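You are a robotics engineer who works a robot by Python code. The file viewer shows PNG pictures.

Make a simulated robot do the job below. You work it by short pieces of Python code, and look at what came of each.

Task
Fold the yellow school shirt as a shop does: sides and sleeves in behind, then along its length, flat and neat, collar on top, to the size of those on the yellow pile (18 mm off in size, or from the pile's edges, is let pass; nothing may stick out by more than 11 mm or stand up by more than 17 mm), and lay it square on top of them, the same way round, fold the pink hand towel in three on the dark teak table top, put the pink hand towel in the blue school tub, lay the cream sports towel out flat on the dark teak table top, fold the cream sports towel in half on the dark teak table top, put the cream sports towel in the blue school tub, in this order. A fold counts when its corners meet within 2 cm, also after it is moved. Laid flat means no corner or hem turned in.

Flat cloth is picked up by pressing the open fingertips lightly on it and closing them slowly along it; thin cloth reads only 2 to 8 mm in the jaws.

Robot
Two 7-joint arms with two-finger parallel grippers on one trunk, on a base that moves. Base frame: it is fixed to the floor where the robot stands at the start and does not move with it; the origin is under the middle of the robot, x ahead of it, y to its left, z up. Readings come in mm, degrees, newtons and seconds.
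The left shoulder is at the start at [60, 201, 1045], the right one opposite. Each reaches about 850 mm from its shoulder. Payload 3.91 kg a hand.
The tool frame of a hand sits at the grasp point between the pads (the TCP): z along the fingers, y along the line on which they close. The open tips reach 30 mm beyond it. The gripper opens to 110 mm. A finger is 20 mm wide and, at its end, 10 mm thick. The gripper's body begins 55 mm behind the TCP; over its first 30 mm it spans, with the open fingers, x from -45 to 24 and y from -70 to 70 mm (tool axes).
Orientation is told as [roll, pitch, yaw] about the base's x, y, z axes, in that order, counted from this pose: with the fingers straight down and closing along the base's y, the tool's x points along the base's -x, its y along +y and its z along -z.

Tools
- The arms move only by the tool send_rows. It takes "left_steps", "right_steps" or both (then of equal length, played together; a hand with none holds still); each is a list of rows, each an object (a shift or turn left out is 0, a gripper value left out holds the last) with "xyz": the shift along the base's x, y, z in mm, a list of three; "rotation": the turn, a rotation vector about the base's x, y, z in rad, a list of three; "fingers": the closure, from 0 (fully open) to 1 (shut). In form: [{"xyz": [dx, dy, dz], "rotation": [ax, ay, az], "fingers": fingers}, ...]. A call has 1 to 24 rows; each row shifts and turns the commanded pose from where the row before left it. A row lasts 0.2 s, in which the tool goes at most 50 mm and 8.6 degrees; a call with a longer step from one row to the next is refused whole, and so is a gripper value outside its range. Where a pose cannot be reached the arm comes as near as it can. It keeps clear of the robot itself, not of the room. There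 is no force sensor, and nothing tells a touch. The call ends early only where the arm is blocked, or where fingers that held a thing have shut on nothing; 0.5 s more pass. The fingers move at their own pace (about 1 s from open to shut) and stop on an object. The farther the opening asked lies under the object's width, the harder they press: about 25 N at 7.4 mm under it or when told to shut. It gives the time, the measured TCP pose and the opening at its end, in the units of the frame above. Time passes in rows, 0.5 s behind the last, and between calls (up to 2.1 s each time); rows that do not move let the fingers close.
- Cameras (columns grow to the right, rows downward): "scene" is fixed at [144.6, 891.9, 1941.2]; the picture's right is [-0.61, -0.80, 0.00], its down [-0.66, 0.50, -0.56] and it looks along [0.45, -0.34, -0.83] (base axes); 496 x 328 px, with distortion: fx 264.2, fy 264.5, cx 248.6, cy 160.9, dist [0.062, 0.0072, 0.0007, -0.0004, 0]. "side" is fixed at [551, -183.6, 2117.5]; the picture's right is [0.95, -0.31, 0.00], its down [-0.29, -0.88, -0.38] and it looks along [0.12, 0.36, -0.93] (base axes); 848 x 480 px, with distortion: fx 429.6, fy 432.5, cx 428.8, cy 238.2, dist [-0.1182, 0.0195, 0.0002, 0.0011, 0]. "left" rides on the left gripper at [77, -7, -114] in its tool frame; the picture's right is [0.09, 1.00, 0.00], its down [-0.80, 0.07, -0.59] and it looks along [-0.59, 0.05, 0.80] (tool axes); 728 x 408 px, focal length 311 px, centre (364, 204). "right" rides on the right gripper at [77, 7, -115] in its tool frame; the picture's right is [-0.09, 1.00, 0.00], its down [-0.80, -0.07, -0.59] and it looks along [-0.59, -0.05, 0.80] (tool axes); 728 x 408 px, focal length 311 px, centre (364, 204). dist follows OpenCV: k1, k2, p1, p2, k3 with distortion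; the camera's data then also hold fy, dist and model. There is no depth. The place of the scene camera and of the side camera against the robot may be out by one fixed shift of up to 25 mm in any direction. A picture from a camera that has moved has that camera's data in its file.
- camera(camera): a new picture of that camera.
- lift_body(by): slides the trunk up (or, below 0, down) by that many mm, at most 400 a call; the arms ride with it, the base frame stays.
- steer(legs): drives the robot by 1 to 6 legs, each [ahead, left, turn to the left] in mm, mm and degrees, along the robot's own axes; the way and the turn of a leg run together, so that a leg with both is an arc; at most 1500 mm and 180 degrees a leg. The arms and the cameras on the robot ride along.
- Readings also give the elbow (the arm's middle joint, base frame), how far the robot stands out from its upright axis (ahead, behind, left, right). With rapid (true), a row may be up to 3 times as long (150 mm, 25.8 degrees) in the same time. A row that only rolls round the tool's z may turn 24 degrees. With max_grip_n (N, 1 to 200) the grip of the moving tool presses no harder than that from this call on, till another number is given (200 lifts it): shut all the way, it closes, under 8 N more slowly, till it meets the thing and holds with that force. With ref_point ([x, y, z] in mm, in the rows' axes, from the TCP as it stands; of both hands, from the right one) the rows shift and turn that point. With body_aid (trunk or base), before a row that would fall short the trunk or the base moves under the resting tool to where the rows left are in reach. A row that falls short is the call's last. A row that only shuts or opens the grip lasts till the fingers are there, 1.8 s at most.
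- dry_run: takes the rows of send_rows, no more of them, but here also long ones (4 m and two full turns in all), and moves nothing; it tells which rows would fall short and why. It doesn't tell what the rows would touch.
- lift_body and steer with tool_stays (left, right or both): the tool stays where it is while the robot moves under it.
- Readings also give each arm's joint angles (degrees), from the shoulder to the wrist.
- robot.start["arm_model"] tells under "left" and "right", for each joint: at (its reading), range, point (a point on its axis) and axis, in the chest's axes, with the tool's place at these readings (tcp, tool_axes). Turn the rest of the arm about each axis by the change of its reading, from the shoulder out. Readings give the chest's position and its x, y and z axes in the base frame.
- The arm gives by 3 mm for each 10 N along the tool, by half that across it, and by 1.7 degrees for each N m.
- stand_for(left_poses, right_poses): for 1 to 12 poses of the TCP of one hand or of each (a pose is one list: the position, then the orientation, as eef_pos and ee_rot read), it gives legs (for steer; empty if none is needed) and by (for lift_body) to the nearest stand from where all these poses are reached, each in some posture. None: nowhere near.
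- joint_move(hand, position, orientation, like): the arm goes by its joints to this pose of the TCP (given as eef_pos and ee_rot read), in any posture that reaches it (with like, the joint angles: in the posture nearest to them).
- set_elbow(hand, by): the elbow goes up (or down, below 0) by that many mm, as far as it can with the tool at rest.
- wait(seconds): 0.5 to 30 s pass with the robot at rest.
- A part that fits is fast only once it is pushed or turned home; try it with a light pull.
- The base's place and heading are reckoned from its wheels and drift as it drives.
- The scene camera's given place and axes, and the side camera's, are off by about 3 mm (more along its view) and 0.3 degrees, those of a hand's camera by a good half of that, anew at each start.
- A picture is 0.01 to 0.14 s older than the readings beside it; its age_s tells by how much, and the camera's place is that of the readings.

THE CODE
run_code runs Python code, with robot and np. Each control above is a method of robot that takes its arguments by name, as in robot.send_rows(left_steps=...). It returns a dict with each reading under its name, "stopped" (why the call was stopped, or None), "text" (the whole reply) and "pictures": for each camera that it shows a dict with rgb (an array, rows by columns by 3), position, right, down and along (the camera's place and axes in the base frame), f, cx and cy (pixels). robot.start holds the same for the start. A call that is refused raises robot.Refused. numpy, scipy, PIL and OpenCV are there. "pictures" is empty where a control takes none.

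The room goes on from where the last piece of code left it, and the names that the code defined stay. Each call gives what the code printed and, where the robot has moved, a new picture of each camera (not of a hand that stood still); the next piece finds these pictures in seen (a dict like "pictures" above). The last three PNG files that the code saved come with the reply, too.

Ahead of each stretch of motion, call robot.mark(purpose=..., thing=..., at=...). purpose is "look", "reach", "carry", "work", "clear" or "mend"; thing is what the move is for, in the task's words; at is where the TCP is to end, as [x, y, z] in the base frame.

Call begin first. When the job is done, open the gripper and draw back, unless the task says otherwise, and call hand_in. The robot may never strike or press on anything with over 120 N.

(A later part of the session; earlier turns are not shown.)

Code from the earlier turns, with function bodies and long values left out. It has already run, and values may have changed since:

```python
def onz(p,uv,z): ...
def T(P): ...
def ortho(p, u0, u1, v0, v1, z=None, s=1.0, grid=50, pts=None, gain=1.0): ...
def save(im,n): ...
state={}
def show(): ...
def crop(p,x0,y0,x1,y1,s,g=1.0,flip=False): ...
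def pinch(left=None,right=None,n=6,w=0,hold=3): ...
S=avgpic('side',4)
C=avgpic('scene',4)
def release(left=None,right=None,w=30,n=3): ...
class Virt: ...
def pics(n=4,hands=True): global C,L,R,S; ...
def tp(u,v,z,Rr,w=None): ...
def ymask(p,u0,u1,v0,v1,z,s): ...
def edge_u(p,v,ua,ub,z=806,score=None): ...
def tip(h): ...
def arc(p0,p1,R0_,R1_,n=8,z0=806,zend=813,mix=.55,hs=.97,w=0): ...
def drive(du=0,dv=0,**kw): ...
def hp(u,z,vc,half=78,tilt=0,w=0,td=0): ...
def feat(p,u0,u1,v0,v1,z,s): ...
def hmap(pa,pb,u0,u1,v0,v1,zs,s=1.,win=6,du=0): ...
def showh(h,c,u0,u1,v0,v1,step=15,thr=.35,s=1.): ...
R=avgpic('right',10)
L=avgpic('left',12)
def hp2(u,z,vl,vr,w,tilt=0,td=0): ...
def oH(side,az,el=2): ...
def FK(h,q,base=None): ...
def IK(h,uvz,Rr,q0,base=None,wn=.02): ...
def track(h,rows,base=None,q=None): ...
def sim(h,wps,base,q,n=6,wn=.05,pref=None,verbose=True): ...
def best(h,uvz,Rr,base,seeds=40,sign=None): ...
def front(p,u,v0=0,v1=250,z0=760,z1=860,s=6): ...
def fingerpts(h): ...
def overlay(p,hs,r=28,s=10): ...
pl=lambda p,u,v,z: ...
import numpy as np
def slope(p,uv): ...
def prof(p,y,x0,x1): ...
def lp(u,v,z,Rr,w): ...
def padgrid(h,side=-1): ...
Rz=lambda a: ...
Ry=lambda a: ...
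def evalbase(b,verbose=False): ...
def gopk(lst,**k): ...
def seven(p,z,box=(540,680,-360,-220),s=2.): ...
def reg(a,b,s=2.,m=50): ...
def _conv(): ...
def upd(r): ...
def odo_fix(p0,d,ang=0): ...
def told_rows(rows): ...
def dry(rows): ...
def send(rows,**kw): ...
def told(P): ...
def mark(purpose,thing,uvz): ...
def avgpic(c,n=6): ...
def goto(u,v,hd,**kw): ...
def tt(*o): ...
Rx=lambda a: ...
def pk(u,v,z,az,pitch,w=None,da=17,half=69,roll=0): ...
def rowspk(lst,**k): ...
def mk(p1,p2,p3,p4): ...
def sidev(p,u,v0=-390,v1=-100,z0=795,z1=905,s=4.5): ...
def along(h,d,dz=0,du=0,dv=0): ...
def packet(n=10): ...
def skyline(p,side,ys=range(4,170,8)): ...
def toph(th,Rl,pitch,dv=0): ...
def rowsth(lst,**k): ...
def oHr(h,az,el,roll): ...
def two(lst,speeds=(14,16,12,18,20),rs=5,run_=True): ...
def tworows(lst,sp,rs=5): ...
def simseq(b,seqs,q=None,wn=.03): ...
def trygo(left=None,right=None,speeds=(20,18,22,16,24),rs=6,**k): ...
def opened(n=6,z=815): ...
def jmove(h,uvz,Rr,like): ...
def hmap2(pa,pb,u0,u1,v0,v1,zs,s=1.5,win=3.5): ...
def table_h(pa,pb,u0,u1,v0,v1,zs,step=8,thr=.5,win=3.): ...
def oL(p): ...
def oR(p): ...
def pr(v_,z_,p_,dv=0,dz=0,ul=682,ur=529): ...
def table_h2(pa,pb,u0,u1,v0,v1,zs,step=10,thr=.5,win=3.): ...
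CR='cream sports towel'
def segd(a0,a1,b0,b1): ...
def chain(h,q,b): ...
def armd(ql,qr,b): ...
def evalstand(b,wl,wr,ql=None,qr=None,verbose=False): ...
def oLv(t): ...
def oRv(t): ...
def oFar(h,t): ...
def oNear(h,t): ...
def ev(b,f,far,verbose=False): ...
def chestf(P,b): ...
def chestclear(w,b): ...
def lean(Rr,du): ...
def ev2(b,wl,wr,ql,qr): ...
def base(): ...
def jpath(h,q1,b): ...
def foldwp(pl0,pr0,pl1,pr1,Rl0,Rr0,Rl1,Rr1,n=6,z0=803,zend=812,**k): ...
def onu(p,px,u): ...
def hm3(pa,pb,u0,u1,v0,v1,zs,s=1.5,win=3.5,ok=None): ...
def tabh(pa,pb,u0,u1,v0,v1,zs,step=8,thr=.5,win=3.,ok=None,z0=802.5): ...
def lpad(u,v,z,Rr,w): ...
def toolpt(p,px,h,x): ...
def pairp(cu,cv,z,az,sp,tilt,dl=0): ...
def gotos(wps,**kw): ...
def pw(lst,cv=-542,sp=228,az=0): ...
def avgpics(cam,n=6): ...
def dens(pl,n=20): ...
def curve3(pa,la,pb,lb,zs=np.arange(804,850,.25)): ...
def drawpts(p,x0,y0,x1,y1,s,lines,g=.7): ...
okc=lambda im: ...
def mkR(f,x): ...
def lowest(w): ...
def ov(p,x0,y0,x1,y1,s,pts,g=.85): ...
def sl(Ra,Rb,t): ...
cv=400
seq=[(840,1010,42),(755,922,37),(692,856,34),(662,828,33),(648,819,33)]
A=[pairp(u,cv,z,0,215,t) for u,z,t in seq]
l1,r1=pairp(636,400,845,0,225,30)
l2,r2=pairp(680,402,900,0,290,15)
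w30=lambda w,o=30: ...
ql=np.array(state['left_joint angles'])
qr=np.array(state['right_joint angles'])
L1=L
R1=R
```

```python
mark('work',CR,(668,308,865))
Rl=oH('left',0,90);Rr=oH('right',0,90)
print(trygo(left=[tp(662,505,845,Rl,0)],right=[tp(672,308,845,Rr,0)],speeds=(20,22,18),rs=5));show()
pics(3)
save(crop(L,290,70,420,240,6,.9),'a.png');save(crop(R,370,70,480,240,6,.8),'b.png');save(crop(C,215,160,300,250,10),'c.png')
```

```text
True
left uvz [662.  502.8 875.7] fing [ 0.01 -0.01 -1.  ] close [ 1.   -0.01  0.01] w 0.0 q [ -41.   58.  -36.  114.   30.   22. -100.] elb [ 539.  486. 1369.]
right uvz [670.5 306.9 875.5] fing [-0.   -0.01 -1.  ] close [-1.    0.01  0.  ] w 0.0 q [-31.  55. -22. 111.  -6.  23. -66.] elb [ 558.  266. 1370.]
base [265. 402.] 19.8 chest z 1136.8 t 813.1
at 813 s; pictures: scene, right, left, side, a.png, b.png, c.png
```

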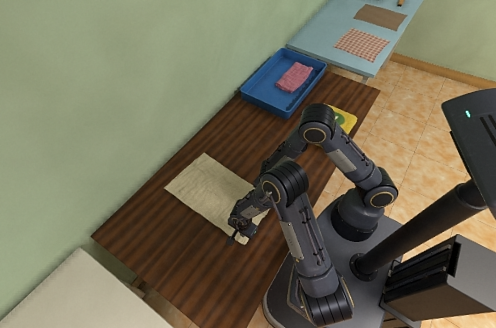

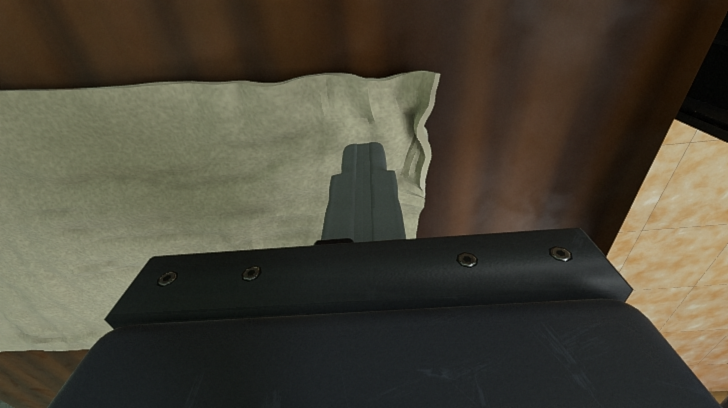

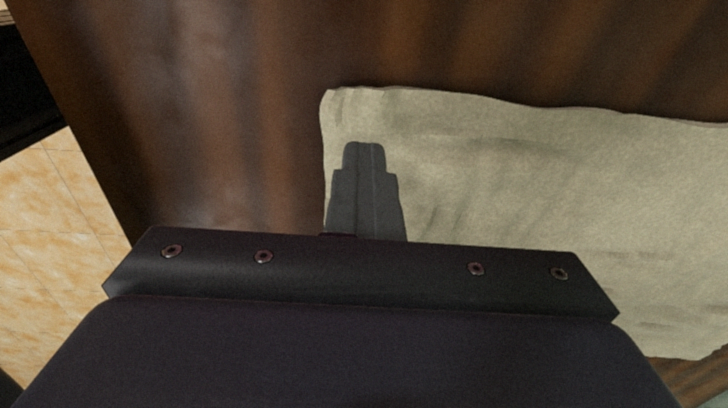

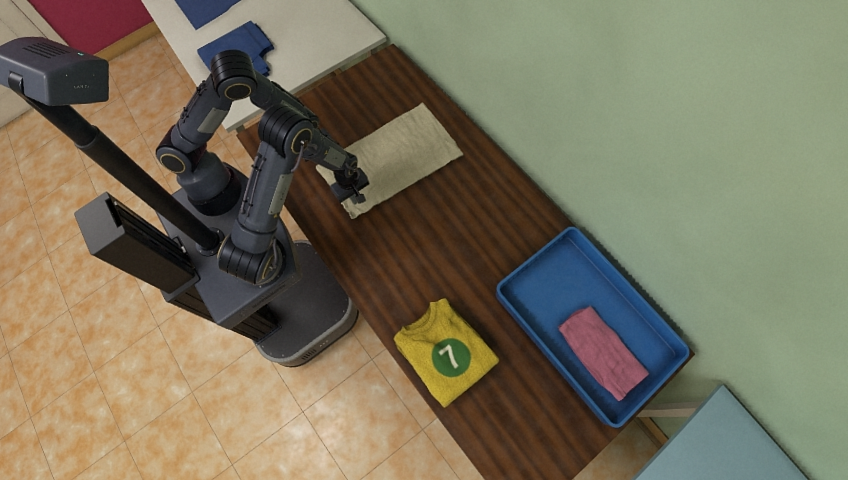

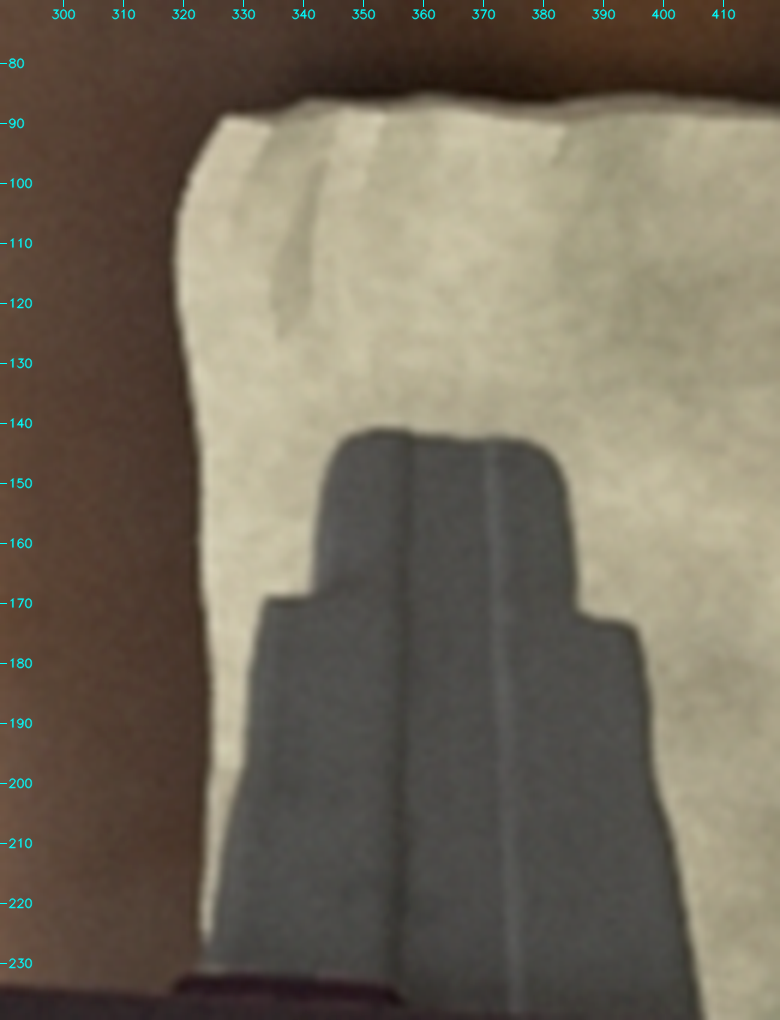

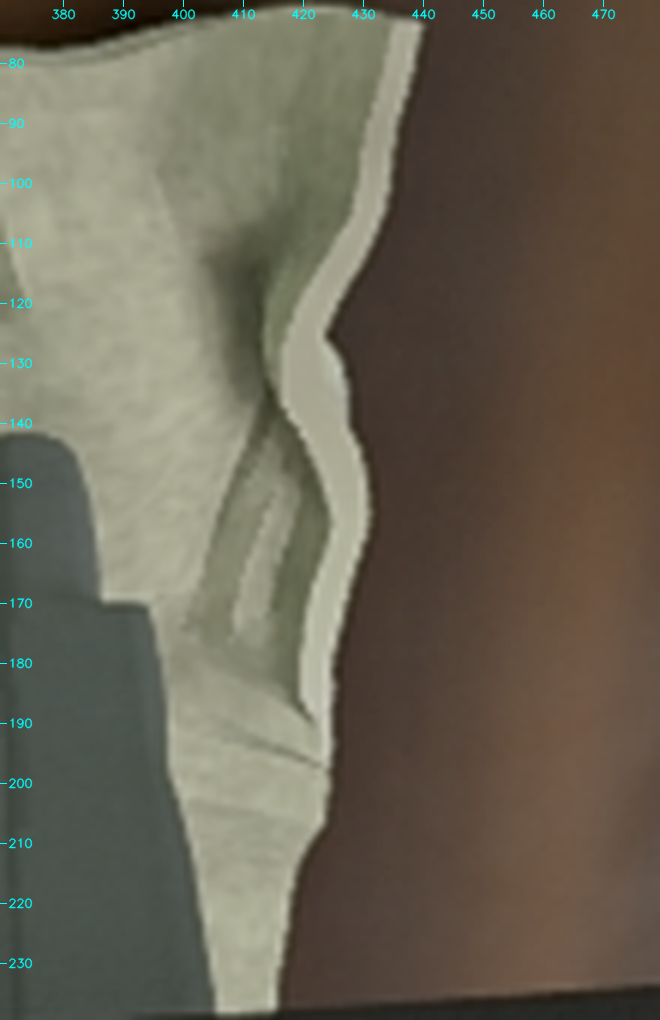

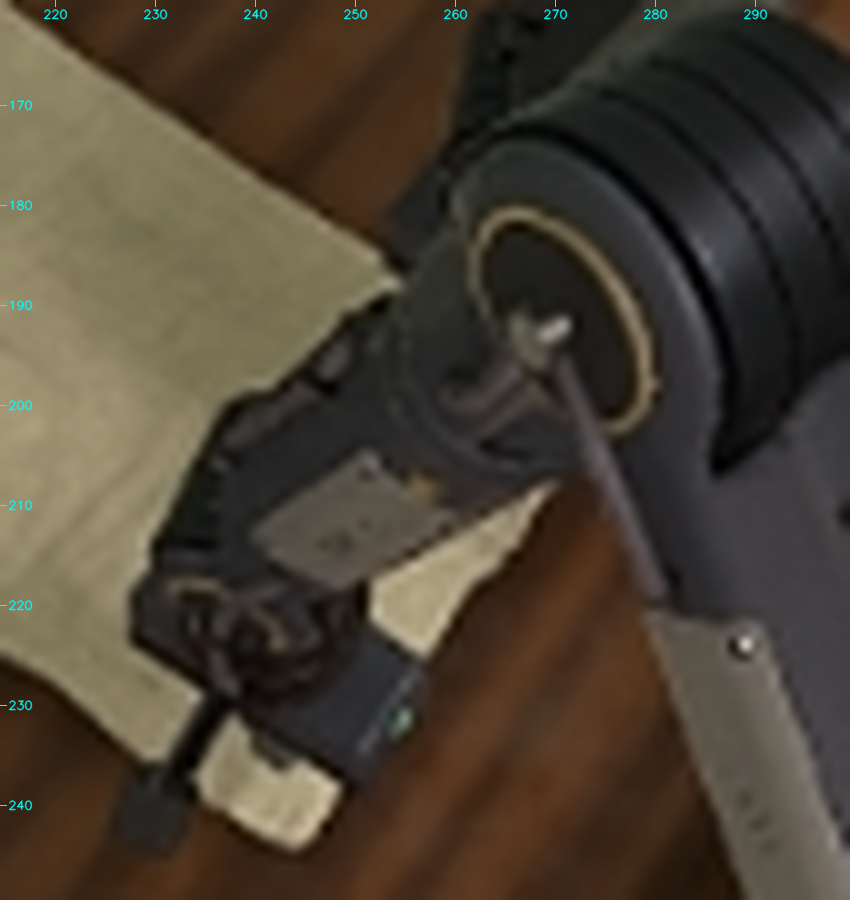

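```python
print('Rcorner',tt((R1,(463.5,131.5)),(R,(437.5,73.5))))
print('bend1',tt((R1,(458,151)),(R,(431,105))))
print('inner',tt((R1,(448,167)),(R,(419,131))))
print('bend2',tt((R1,(454,186)),(R,(427.5,156))))
print('end',tt((R1,(449,203)),(R,(422,184))))
print('Lcorner',tt((L1,(277.7,124)),(L,(327,89))))
print('L bump',tt((L1,(284,123.5)),(L,(335,89.5))),tt((L1,(321,121)),(L,(383.5,90))))
h_,c_=hm3(R,R1,620,720,265,385,np.arange(800,835,.5),win=3,ok=okc)
print('    '+' '.join('%4d'%v for v in range(380,265,-6)))
for u in range(714,620,-6): print('%4d'%u,' '.join(('%4d'%(h_[int((720-u)*1.5),int((385-v)*1.5)]-802) if c_[int((720-u)*1.5),int((385-v)*1.5)]>.5 else '   .') for v in range(380,265,-6)))
```

```text
Rcorner (array([628.6, 273.4, 821.2]), [0.2, 0.2])
bend1 (array([631. , 290.5, 818. ]), [0.1, 0.1])
inner (array([637.3, 306. , 815.8]), [0.1, 0.1])
bend2 (array([631.6, 323.7, 814.9]), [0.1, 0.1])
end (array([634.1, 347.7, 807.7]), [0.9, 0.9])
Lcorner (array([639.2, 524.8, 808.9]), [0.1, 0.1])
L bump (array([643.7, 524.8, 808.3]), [0.2, 0.2]) (array([670.9, 528.1, 813. ]), [0.2, 0.2])
     380  374  368  362  356  350  344  338  332  326  320  314  308  302  296  290  284  278  272  266
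 714    5   11    .   -2    0    4    2    5    5    8    8    8    7    9   11   11   12   14   13    .
 708    .   13   19   26    .    .    3    1    6    8    8    6    8    9   10   10    9   12   13    .
 702    .    .    .    .   13   -2    4   12    3    0    5    5    7    7    5    7    7    8    9    .
 696    .    .    .    .    .    .    .    .   22   -2    5    6    7    6    5    4    3    6    7    .
 690    .    .    .    .    .    .    .    .    .   -2   -2    1   12   30    .   -2    0    3    5    .
 684    .    .    .    .    .    .    .    .    .    .    .    1   14   23   32   -1   -2    2    3    .
 678    .    .    .    .    .    .    .    .    .    .    .    .    .   30   32   32   32    3    4    .
 672    .    .    .    .    .    .    .    .    .    .    .    .    .    .    .    .   -2    4   11    .
 666    .    .    .    .    .    .    .    .    .    .    .    .    .    .    .    0   -2    6   20    .
 660    .    .    .    .    .    .    .    .    .    .    .    .    0   -2   -1    5    0    8   23    .
 654    .    .    .    .    .    .    .    .    .    .    .   -1    8   -2    0    3    6   10   21    .
 648    .    .    .    .    .    .    .    .    .    .    .    5   13    2    3    6    7   11   18    .
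 642    .    .    .    .    .    .    .    1    7   11    3    8   11    .    1    5    9    9   17    .
 636    .    .    .    .    .    2   10   17   21   10   18   10   14   10   13   16   16   13   16    .
 630    .    .    .    .    .    .    .    .    3   11    .    .    .    .    5   15   16   16   24    .
 624    .    .    .    .    .    .    .    .    .    .    .    .    .    .    .    .    .    .    .    .
at 813 s; pictures: none, as the robot has not moved
```

```python
mark('work',CR,(630,288,835))
print(trygo(left=[tp(656,507,822,Rl,0),tp(653,508,811,Rl,0),tp(651,509,806,Rl,0),tp(650,510,803.6,Rl,0)],right=[tp(660,307,818,Rr,0),tp(648,306,810.5,Rr,0),tp(637,305,807,Rr,0),tp(632,304,803.6,Rr,0)],speeds=(7,8,6),rs=5))
pics(1);Ra=R
print(trygo(left=[tp(648,519,803.6,Rl,0)],right=[tp(630,291,803.6,Rr,0)],speeds=(4,5,3.5),rs=5));show()
pics(1);Rb=R
print(trygo(left=[tp(649,519,820,Rl,0),tp(690,520,870,Rl,20)],right=[tp(631,291,820,Rr,0),tp(690,285,870,Rr,20)],speeds=(20,22,18),rs=5));show()
pics(3)
save(np.hstack([crop(Ra,300,90,430,240,5,.8),crop(Rb,300,90,430,240,5,.8)]),'a.png');save(ortho(R,590,800,220,420,z=805,s=4,gain=1.1,grid=20),'b.png');save(ortho(L,590,800,400,600,z=805,s=4,gain=1.1,grid=20),'c.png')
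```

```text
True
True
left uvz [647.6 516.4 834.7] fing [ 0.01 -0.01 -1.  ] close [ 1.   -0.01  0.01] w 0.0 q [ -33.   62.  -29.  116.   30.   13. -103.] elb [ 571.  504. 1344.]
right uvz [628.8 290.6 834.7] fing [-0.   -0.01 -1.  ] close [-1.    0.01  0.  ] w 0.0 q [-30.  59. -22. 119.  -7.  10. -65.] elb [ 576.  274. 1348.]
base [265. 402.] 19.8 chest z 1136.8 t 817.2
True
left uvz [689.4 517.5 901.1] fing [ 0.01 -0.01 -1.  ] close [ 1.   -0.01  0.01] w 21.1 q [ -41.   56.  -40.  110.   26.   29. -100.] elb [ 532.  495. 1379.]
right uvz [688.8 284.1 900.1] fing [-0.   -0.01 -1.  ] close [-1.    0.01  0.  ] w 20.5 q [-29.  50. -23. 110.  -6.  28. -70.] elb [ 551.  243. 1383.]
base [265. 402.] 19.8 chest z 1136.5 t 820.0
at 820 s; pictures: scene, right, left, side, a.png, b.png, c.png
```

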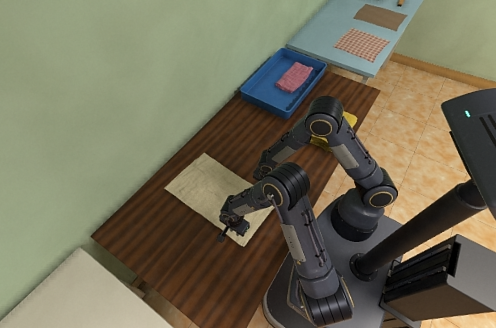

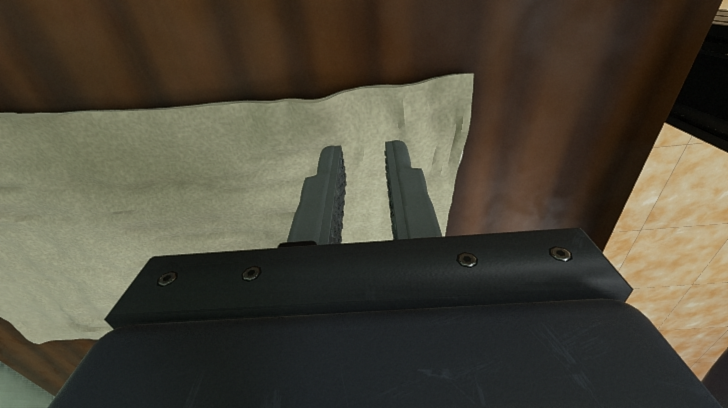

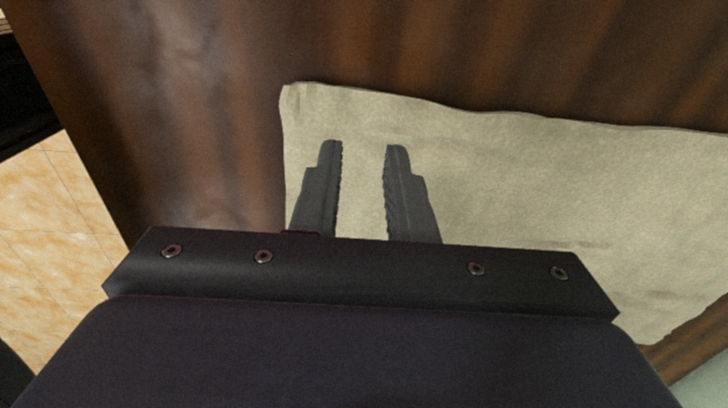

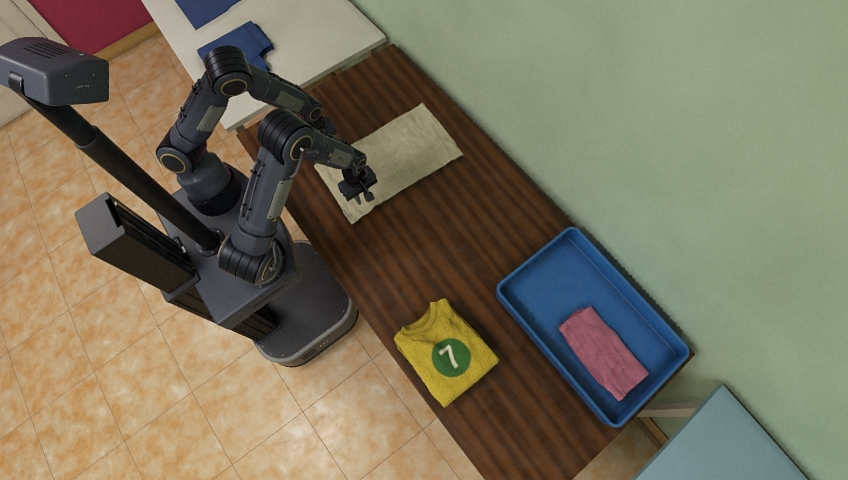

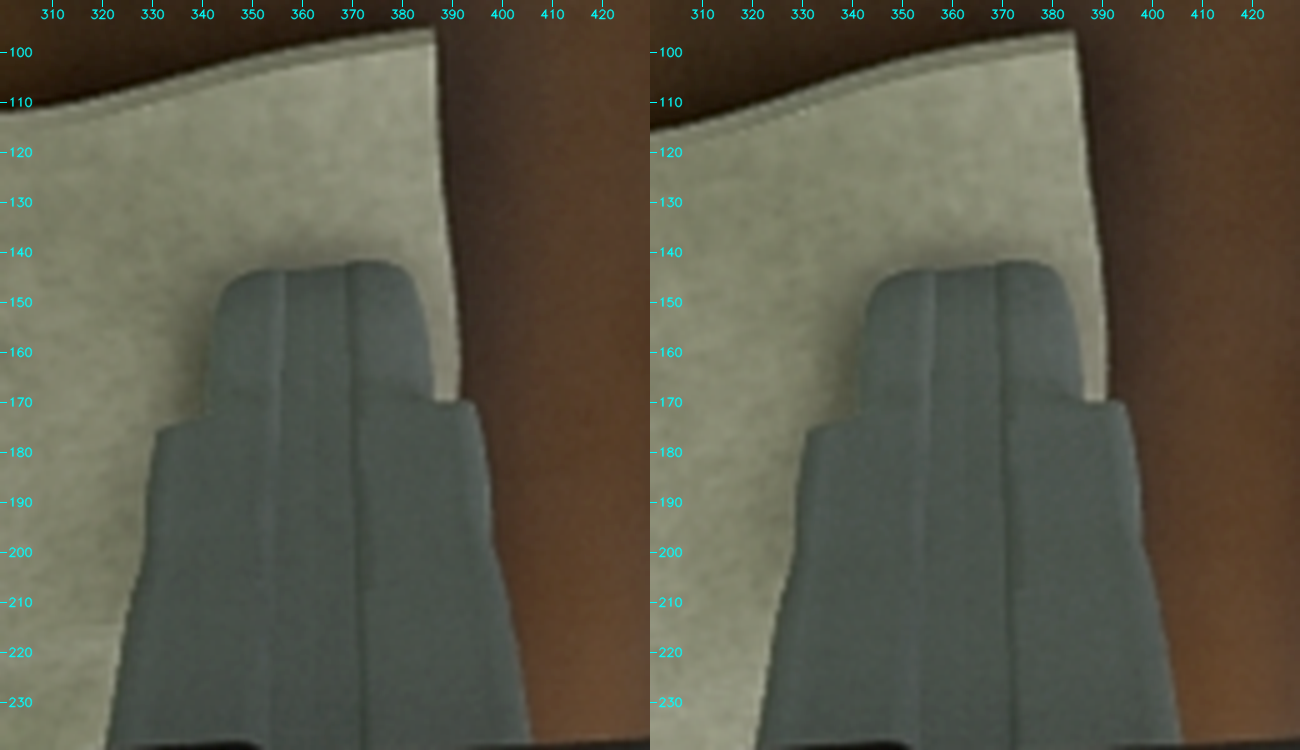

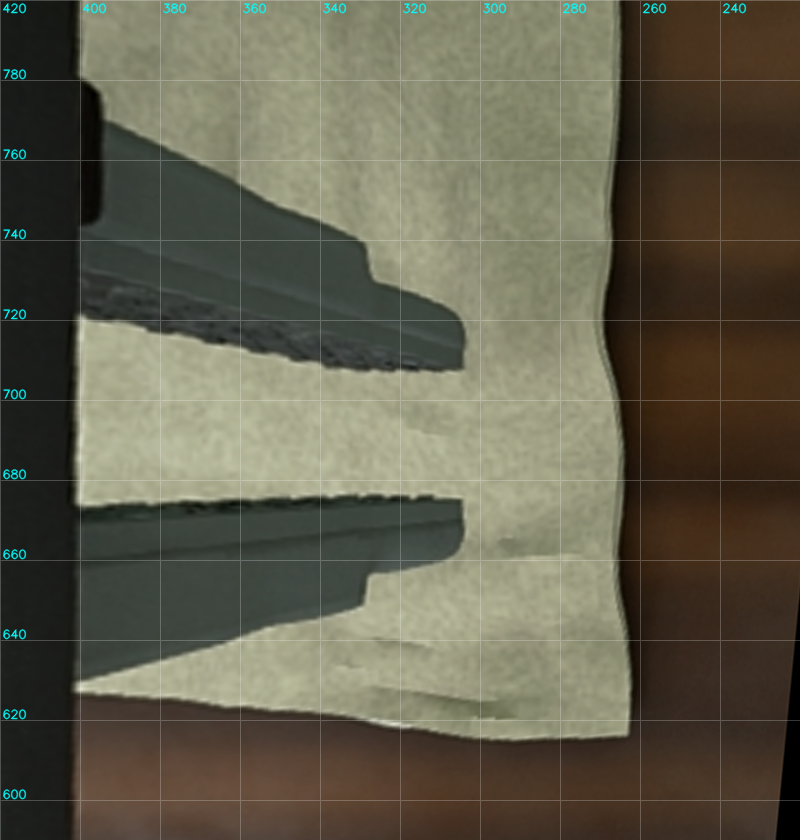

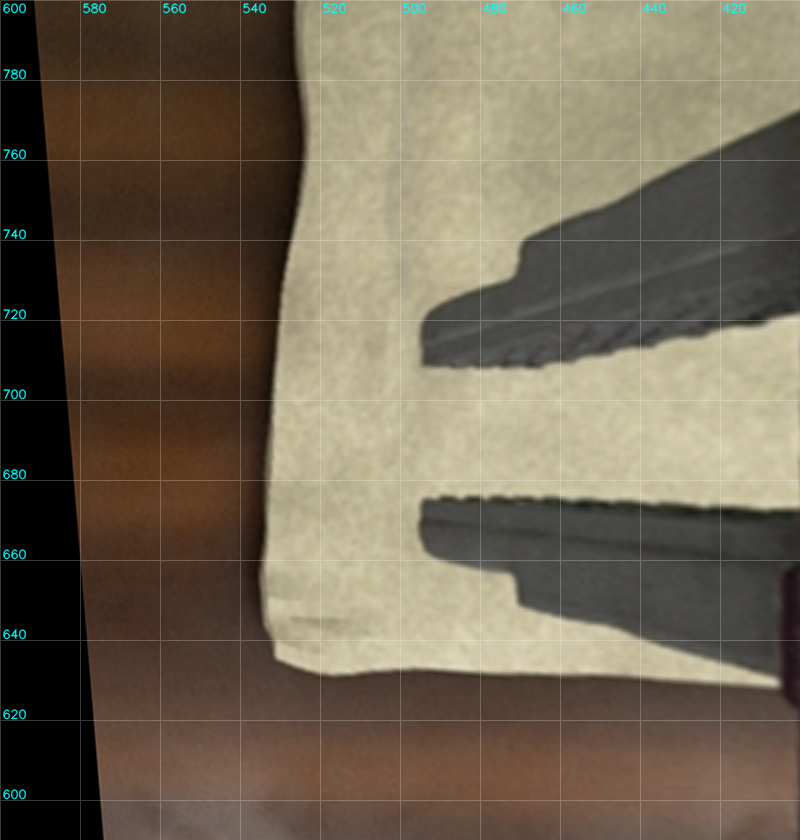

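```python
NL=np.array([635.5,531.5]);NR=np.array([616,263.])
Sflat=S
mark('reach',CR,(1100,505,833))
r=drive(458-base()[0],388-base()[1]);print(r.get('stopped'),base())
Rl=oH('left',-5,92);Rr=oH('right',-5,92)
print(trygo(left=[tp(1000,506,868,Rl,34),tp(1098,503,850,Rl,34)],right=[tp(985,266,868,Rr,34),tp(1075,260,850,Rr,34)],speeds=(32,30,34),rs=5));show()
pics(3)
save(ortho(L,1020,1160,420,560,z=805.5,s=6,gain=1.1,grid=20),'a.png');save(ortho(R,1000,1140,210,350,z=805.5,s=6,gain=1.1,grid=20),'b.png');save(ortho(S,560,1200,180,640,z=805,s=1.6,gain=1.2),'c.png')
```

```text
None (456.74627721351067, 384.44269160424625, 1135, 0.3000000000000007)
True
left uvz [1098.3  500.3  881.4] fing [-0.03 -0.   -1.  ] close [ 1.   -0.09 -0.03] w 33.0 q [-21.  79. -39.  49.  22.  63. -96.] elb [ 827.  497. 1238.]
right uvz [1074.5  259.2  880.6] fing [-0.04 -0.01 -1.  ] close [-0.99  0.09  0.04] w 33.5 q [-14.  71. -18.  58.  -4.  57. -75.] elb [ 829.  218. 1268.]
base [457. 384.] 19.8 chest z 1136.8 t 824.0
at 824 s; pictures: scene, right, left, side, a.png, b.png, c.png
```

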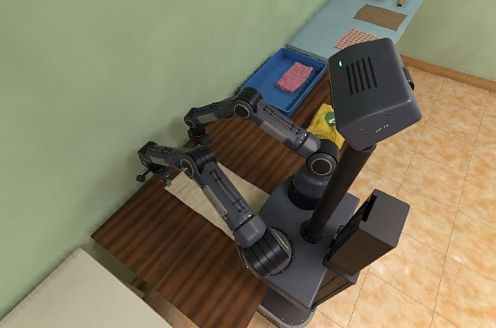

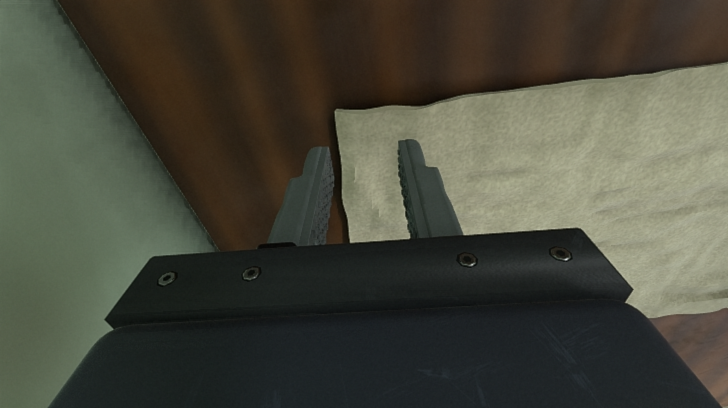

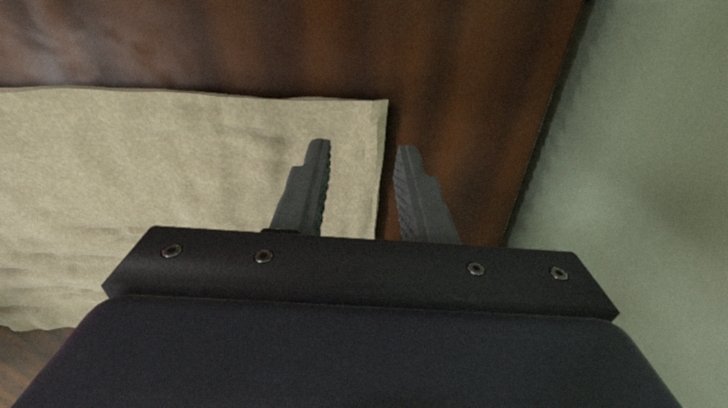

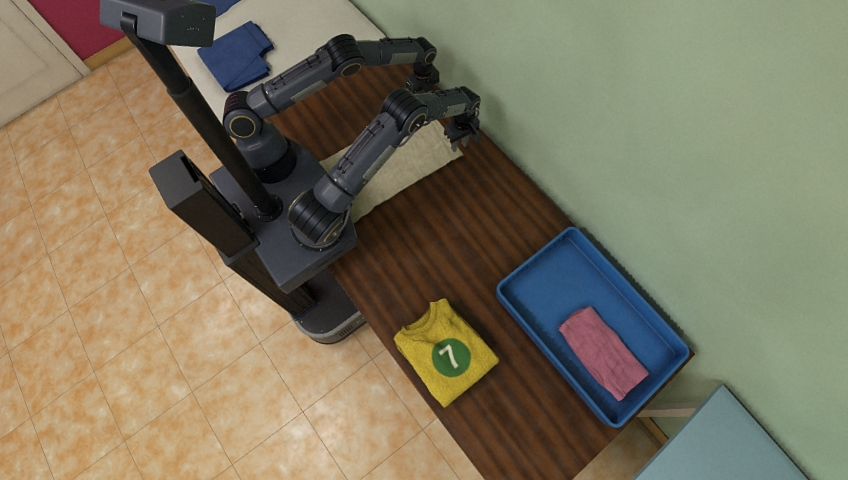

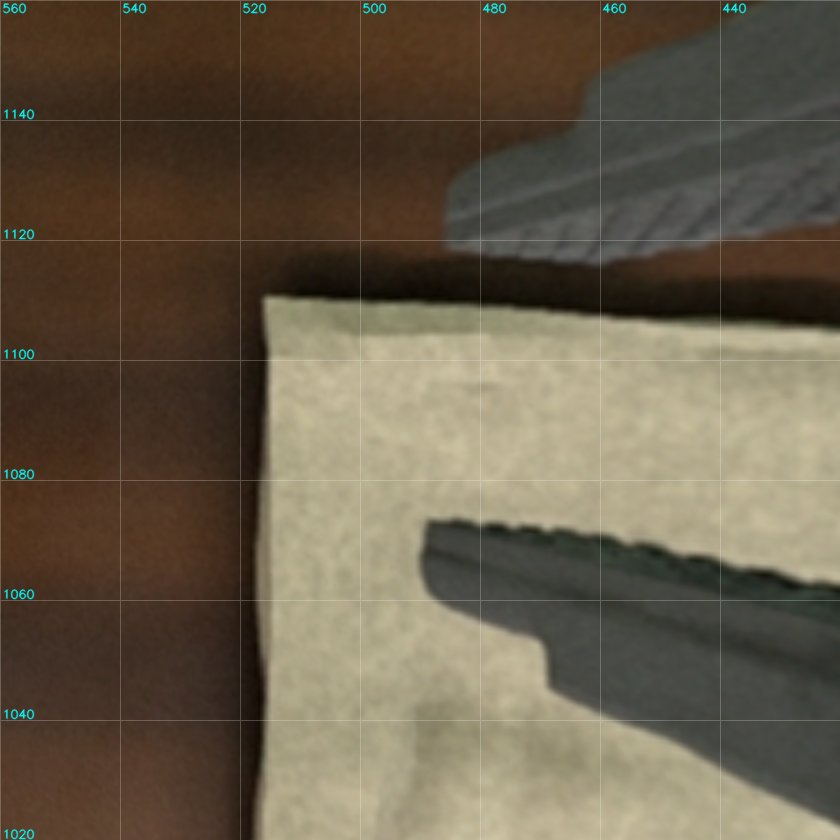

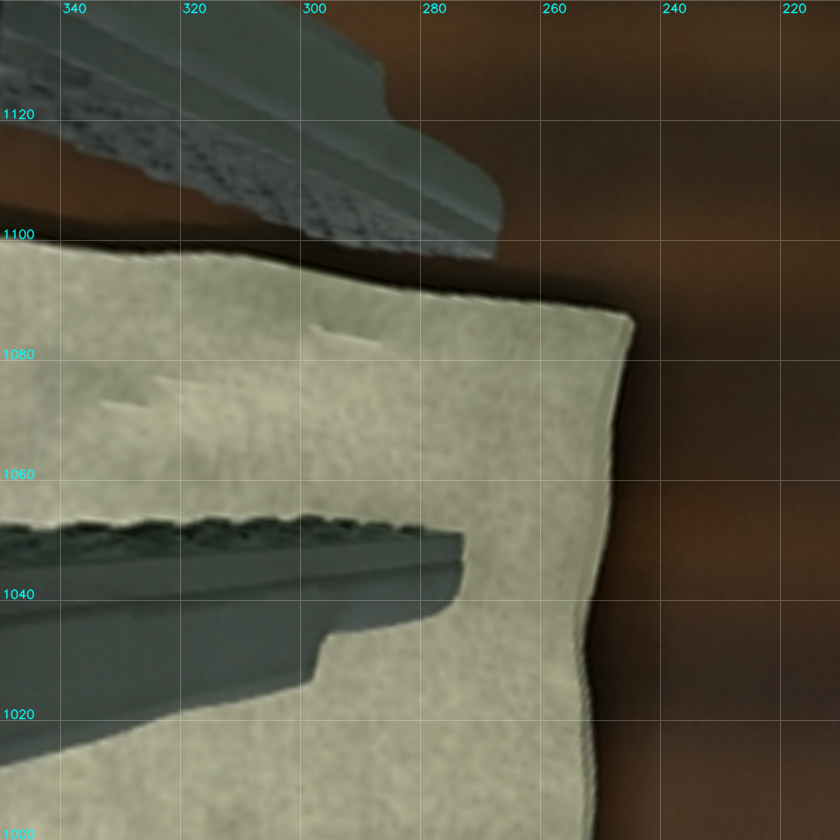

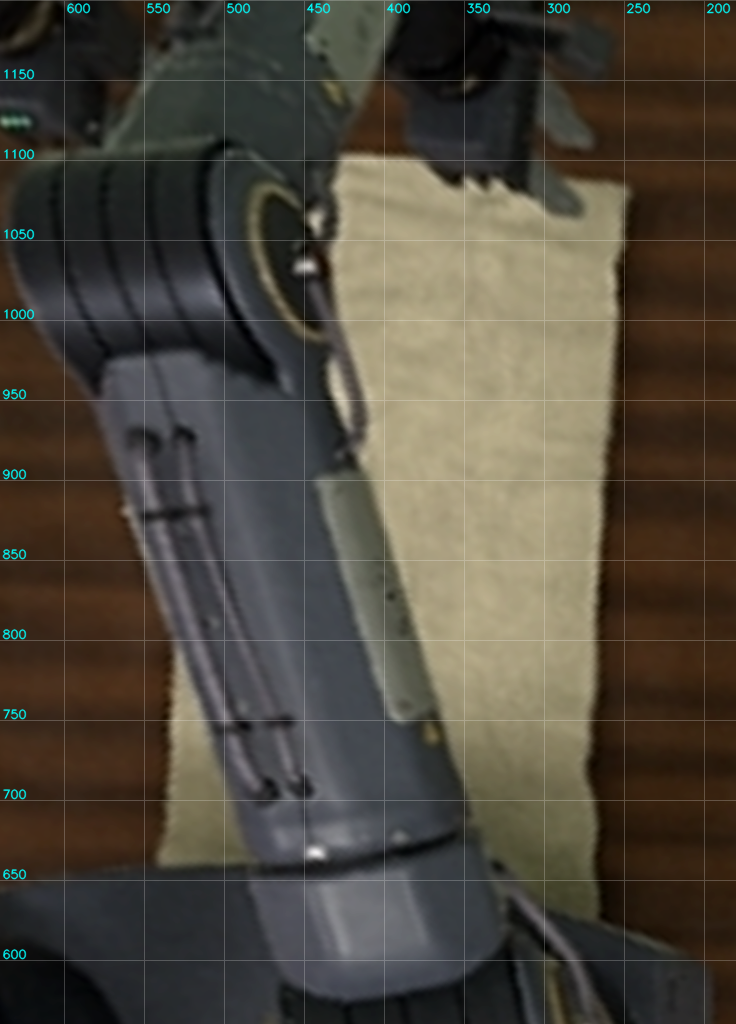

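```python
FL=np.array([1111,516.]);FR=np.array([1088,245.])
Rl=oH('left',-3,95);Rr=oH('right',-5,95)
wl=[lpad(1117,500,822,Rl,34),lpad(1117,500,801.5,Rl,34)];wr=[lpad(1097,262,822,Rr,34),lpad(1097,262,801.5,Rr,34)]
print(trygo(left=wl,right=wr,speeds=(11,10,12),rs=4));show()
pics(2);La=L;Ra=R
mark('work',CR,(1088,500,833))
r=pinch(left=(-13,.7,1.0),right=(-13,1.1,1.0),n=7);show()
pics(2)
save(np.hstack([crop(La,300,90,430,230,5,.9),crop(L,300,90,430,230,5,.9)]),'a.png');save(np.hstack([crop(Ra,300,90,430,230,5,.8),crop(R,300,90,430,230,5,.8)]),'b.png')
```

```text
True
left uvz [1101.9  497.9  833.6] fing [-0.08 -0.   -1.  ] close [ 1.   -0.06 -0.08] w 33.0 q [-17.  87. -38.  39.  21.  66. -92.] elb [ 840.  503. 1188.]
right uvz [1081.2  262.3  833. ] fing [-0.08 -0.01 -1.  ] close [-0.99  0.1   0.08] w 33.5 q [-11.  79. -17.  50.  -4.  59. -75.] elb [ 844.  221. 1220.]
base [457. 384.] 19.8 chest z 1136.8 t 825.5
left uvz [1089.3  499.   835.1] fing [-0.08 -0.   -1.  ] close [ 0.99 -0.06 -0.08] w 2.9 q [-18.  85. -38.  45.  21.  63. -93.] elb [ 837.  500. 1203.]
right uvz [1068.8  263.8  835.6] fing [-0.09 -0.   -1.  ] close [-0.99  0.1   0.09] w 4.2 q [-12.  77. -19.  54.  -2.  57. -75.] elb [ 840.  225. 1233.]
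base [457. 384.] 19.8 chest z 1136.6 t 828.2
at 828 s; pictures: scene, right, left, side, a.png, b.png
```

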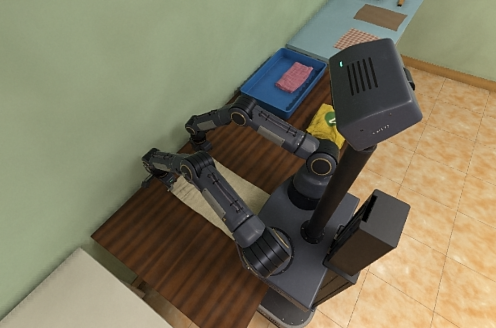

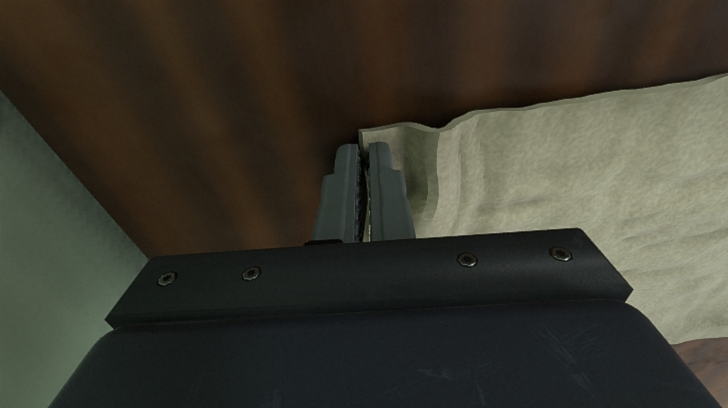

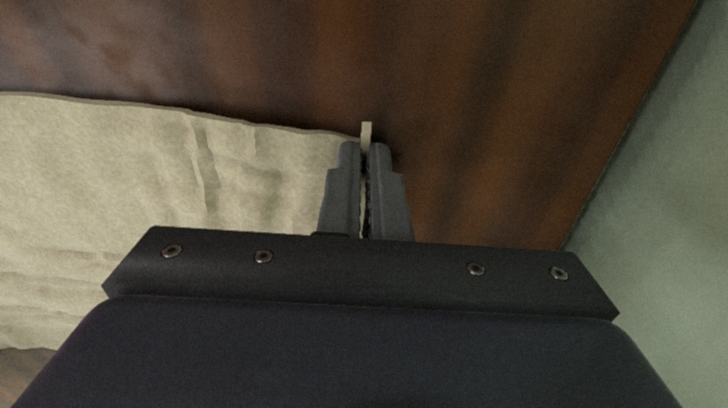

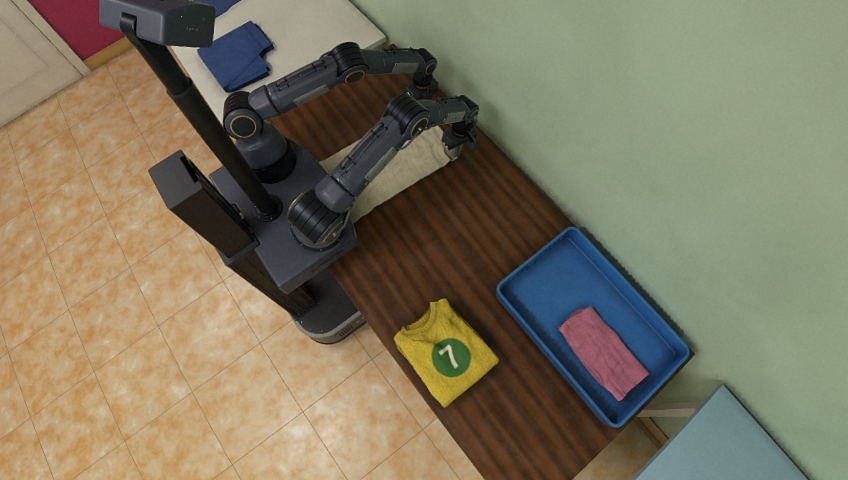

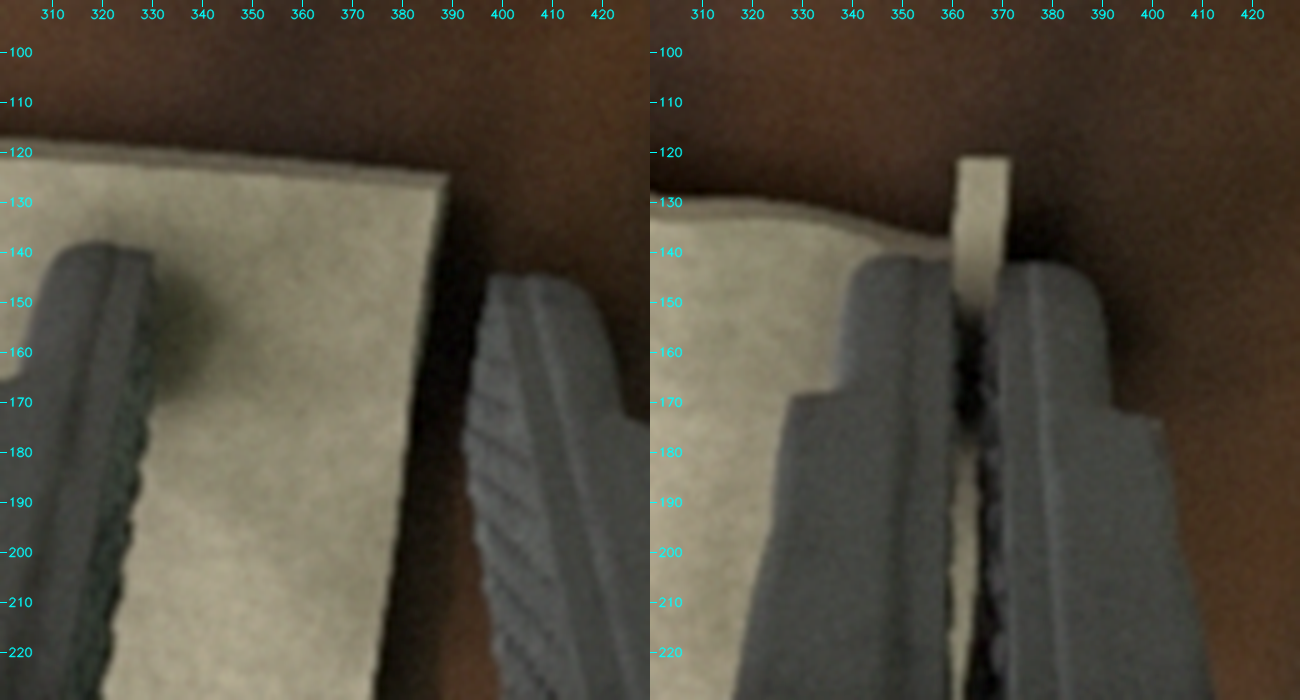

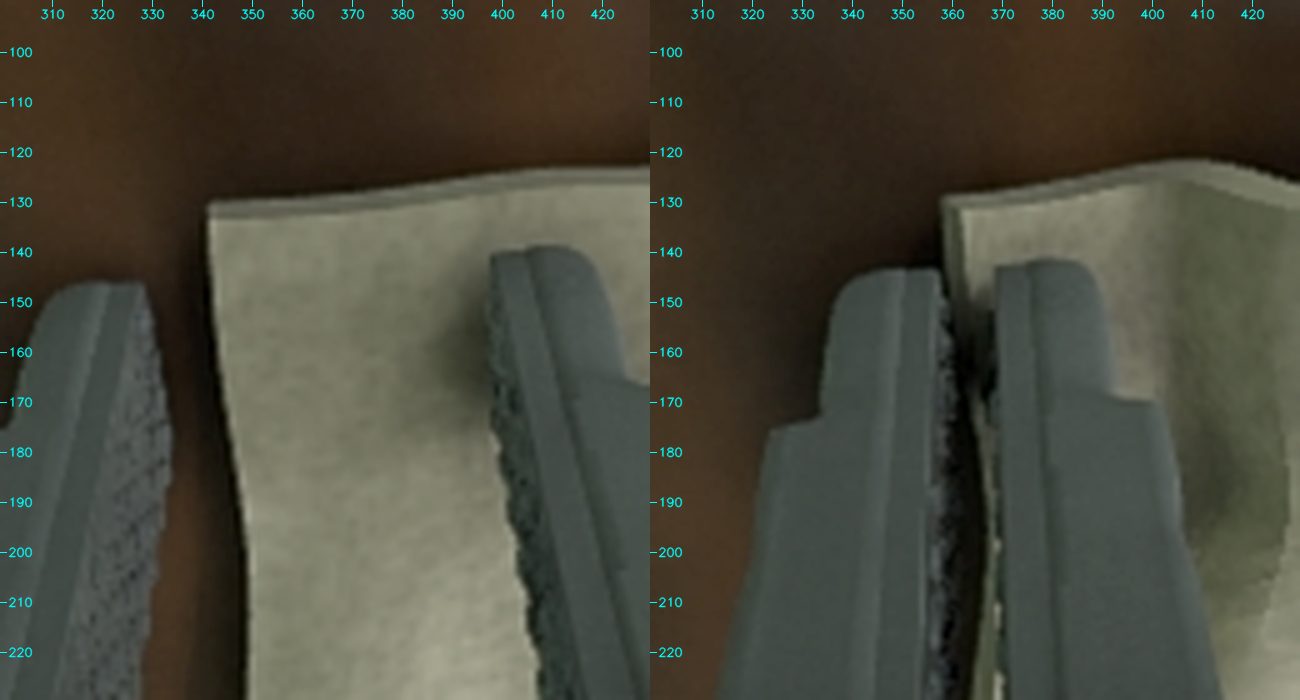

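```python
mark('mend',CR,(1068,263,833))
Rr=oH('right',-5,92.5)
send(release(right=(4,-.3,9),w=36,n=3))
pics(3);show()
save(ortho(R,1000,1140,210,350,z=807,s=6,gain=1.1,grid=20),'a.png');save(crop(R,290,80,500,240,5,.8),'b.png')
```

```text
left uvz [1089.3  499.   835.2] fing [-0.08 -0.   -1.  ] close [ 0.99 -0.06 -0.08] w 2.9 q [-18.  85. -38.  45.  21.  63. -93.] elb [ 837.  500. 1203.]
right uvz [1071.7  263.1  842.9] fing [-0.09 -0.   -1.  ] close [-0.99  0.1   0.09] w 36.1 q [-12.  76. -19.  54.  -2.  58. -75.] elb [ 839.  225. 1235.]
base [457. 384.] 19.8 chest z 1136.5 t 829.1
at 829 s; pictures: scene, right, side, a.png, b.png
```

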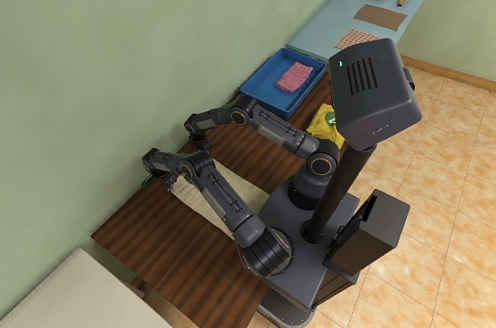

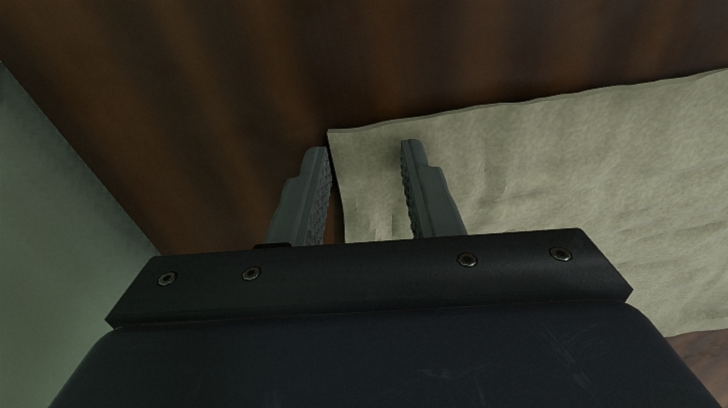

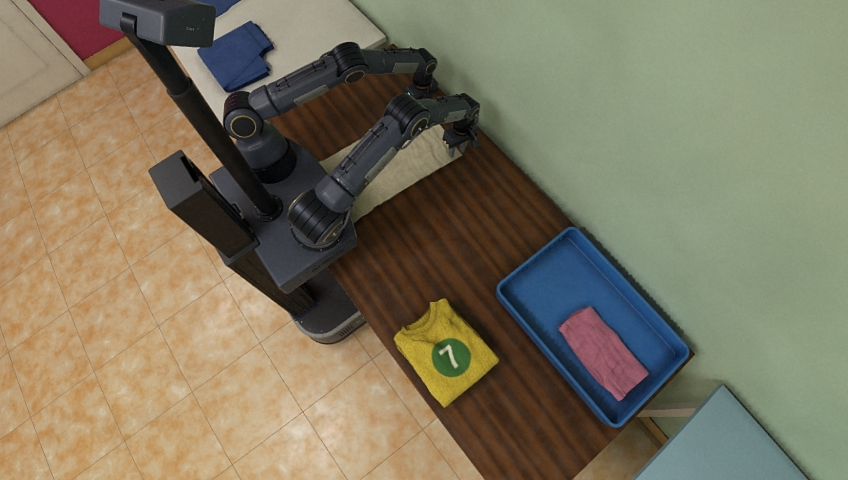

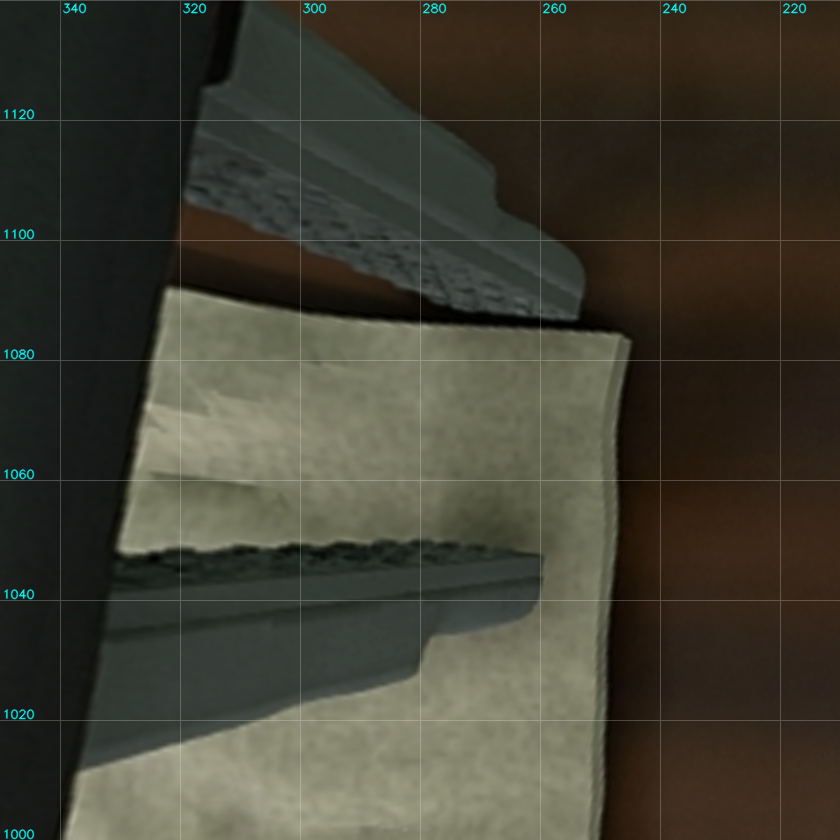

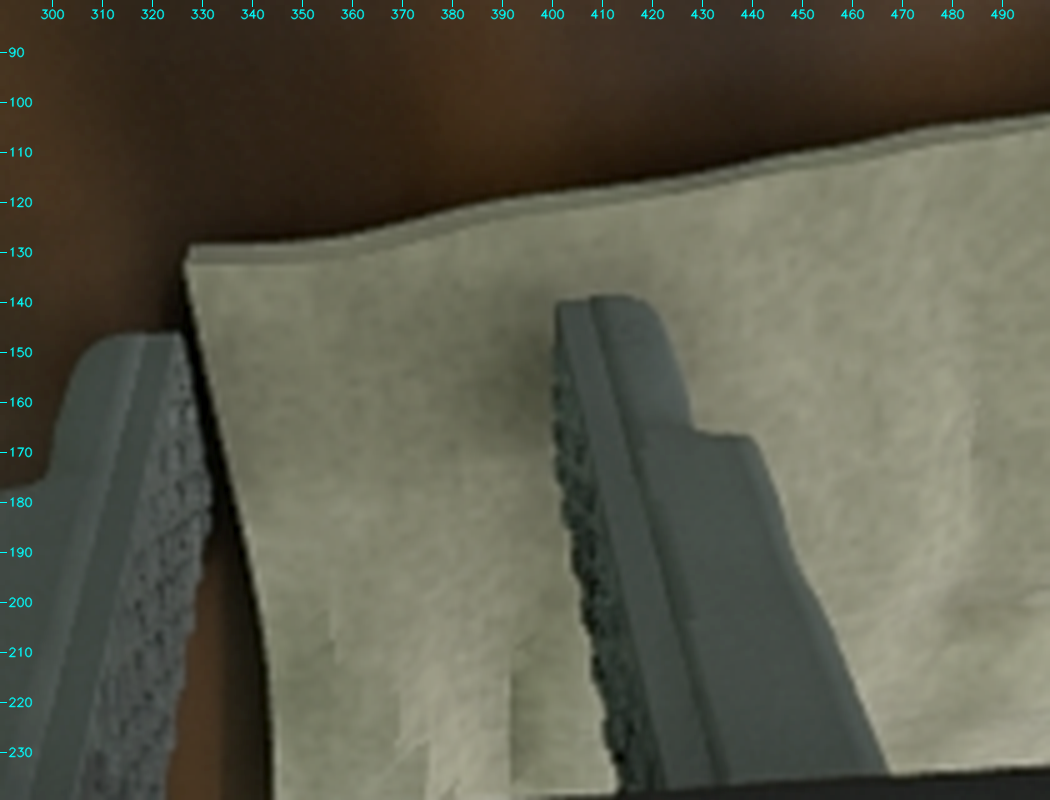

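```python
print(trygo(right=[lpad(1091.5,263,808,Rr,36),lpad(1091.5,263,801.2,Rr,36)],speeds=(6,5,7),rs=3));show()
r=pinch(right=(-13.5,1.1,0.),n=7);show()
pics(2)
save(crop(R,290,80,460,240,6,.8),'b.png')
```

```text
True
left uvz [1089.3  499.   835.2] fing [-0.08 -0.   -1.  ] close [ 0.99 -0.06 -0.08] w 2.9 q [-18.  85. -38.  45.  21.  63. -93.] elb [ 837.  500. 1203.]
right uvz [1073.7  263.6  833.2] fing [-0.04 -0.01 -1.  ] close [-0.99  0.1   0.04] w 36.1 q [-13.  77. -19.  56.  -2.  54. -75.] elb [ 840.  227. 1235.]
base [457. 384.] 19.8 chest z 1136.6 t 830.1
left uvz [1089.3  499.   835.1] fing [-0.08 -0.   -1.  ] close [ 0.99 -0.06 -0.08] w 2.9 q [-18.  85. -38.  45.  21.  63. -93.] elb [ 837.  500. 1203.]
right uvz [1061.1  264.9  833.7] fing [-0.04 -0.01 -1.  ] close [-0.99  0.1   0.04] w 6.2 q [-14.  75. -19.  60.  -2.  51. -74.] elb [ 836.  227. 1246.]
base [457. 384.] 19.8 chest z 1136.5 t 837.0
at 837 s; pictures: scene, right, side, b.png
```

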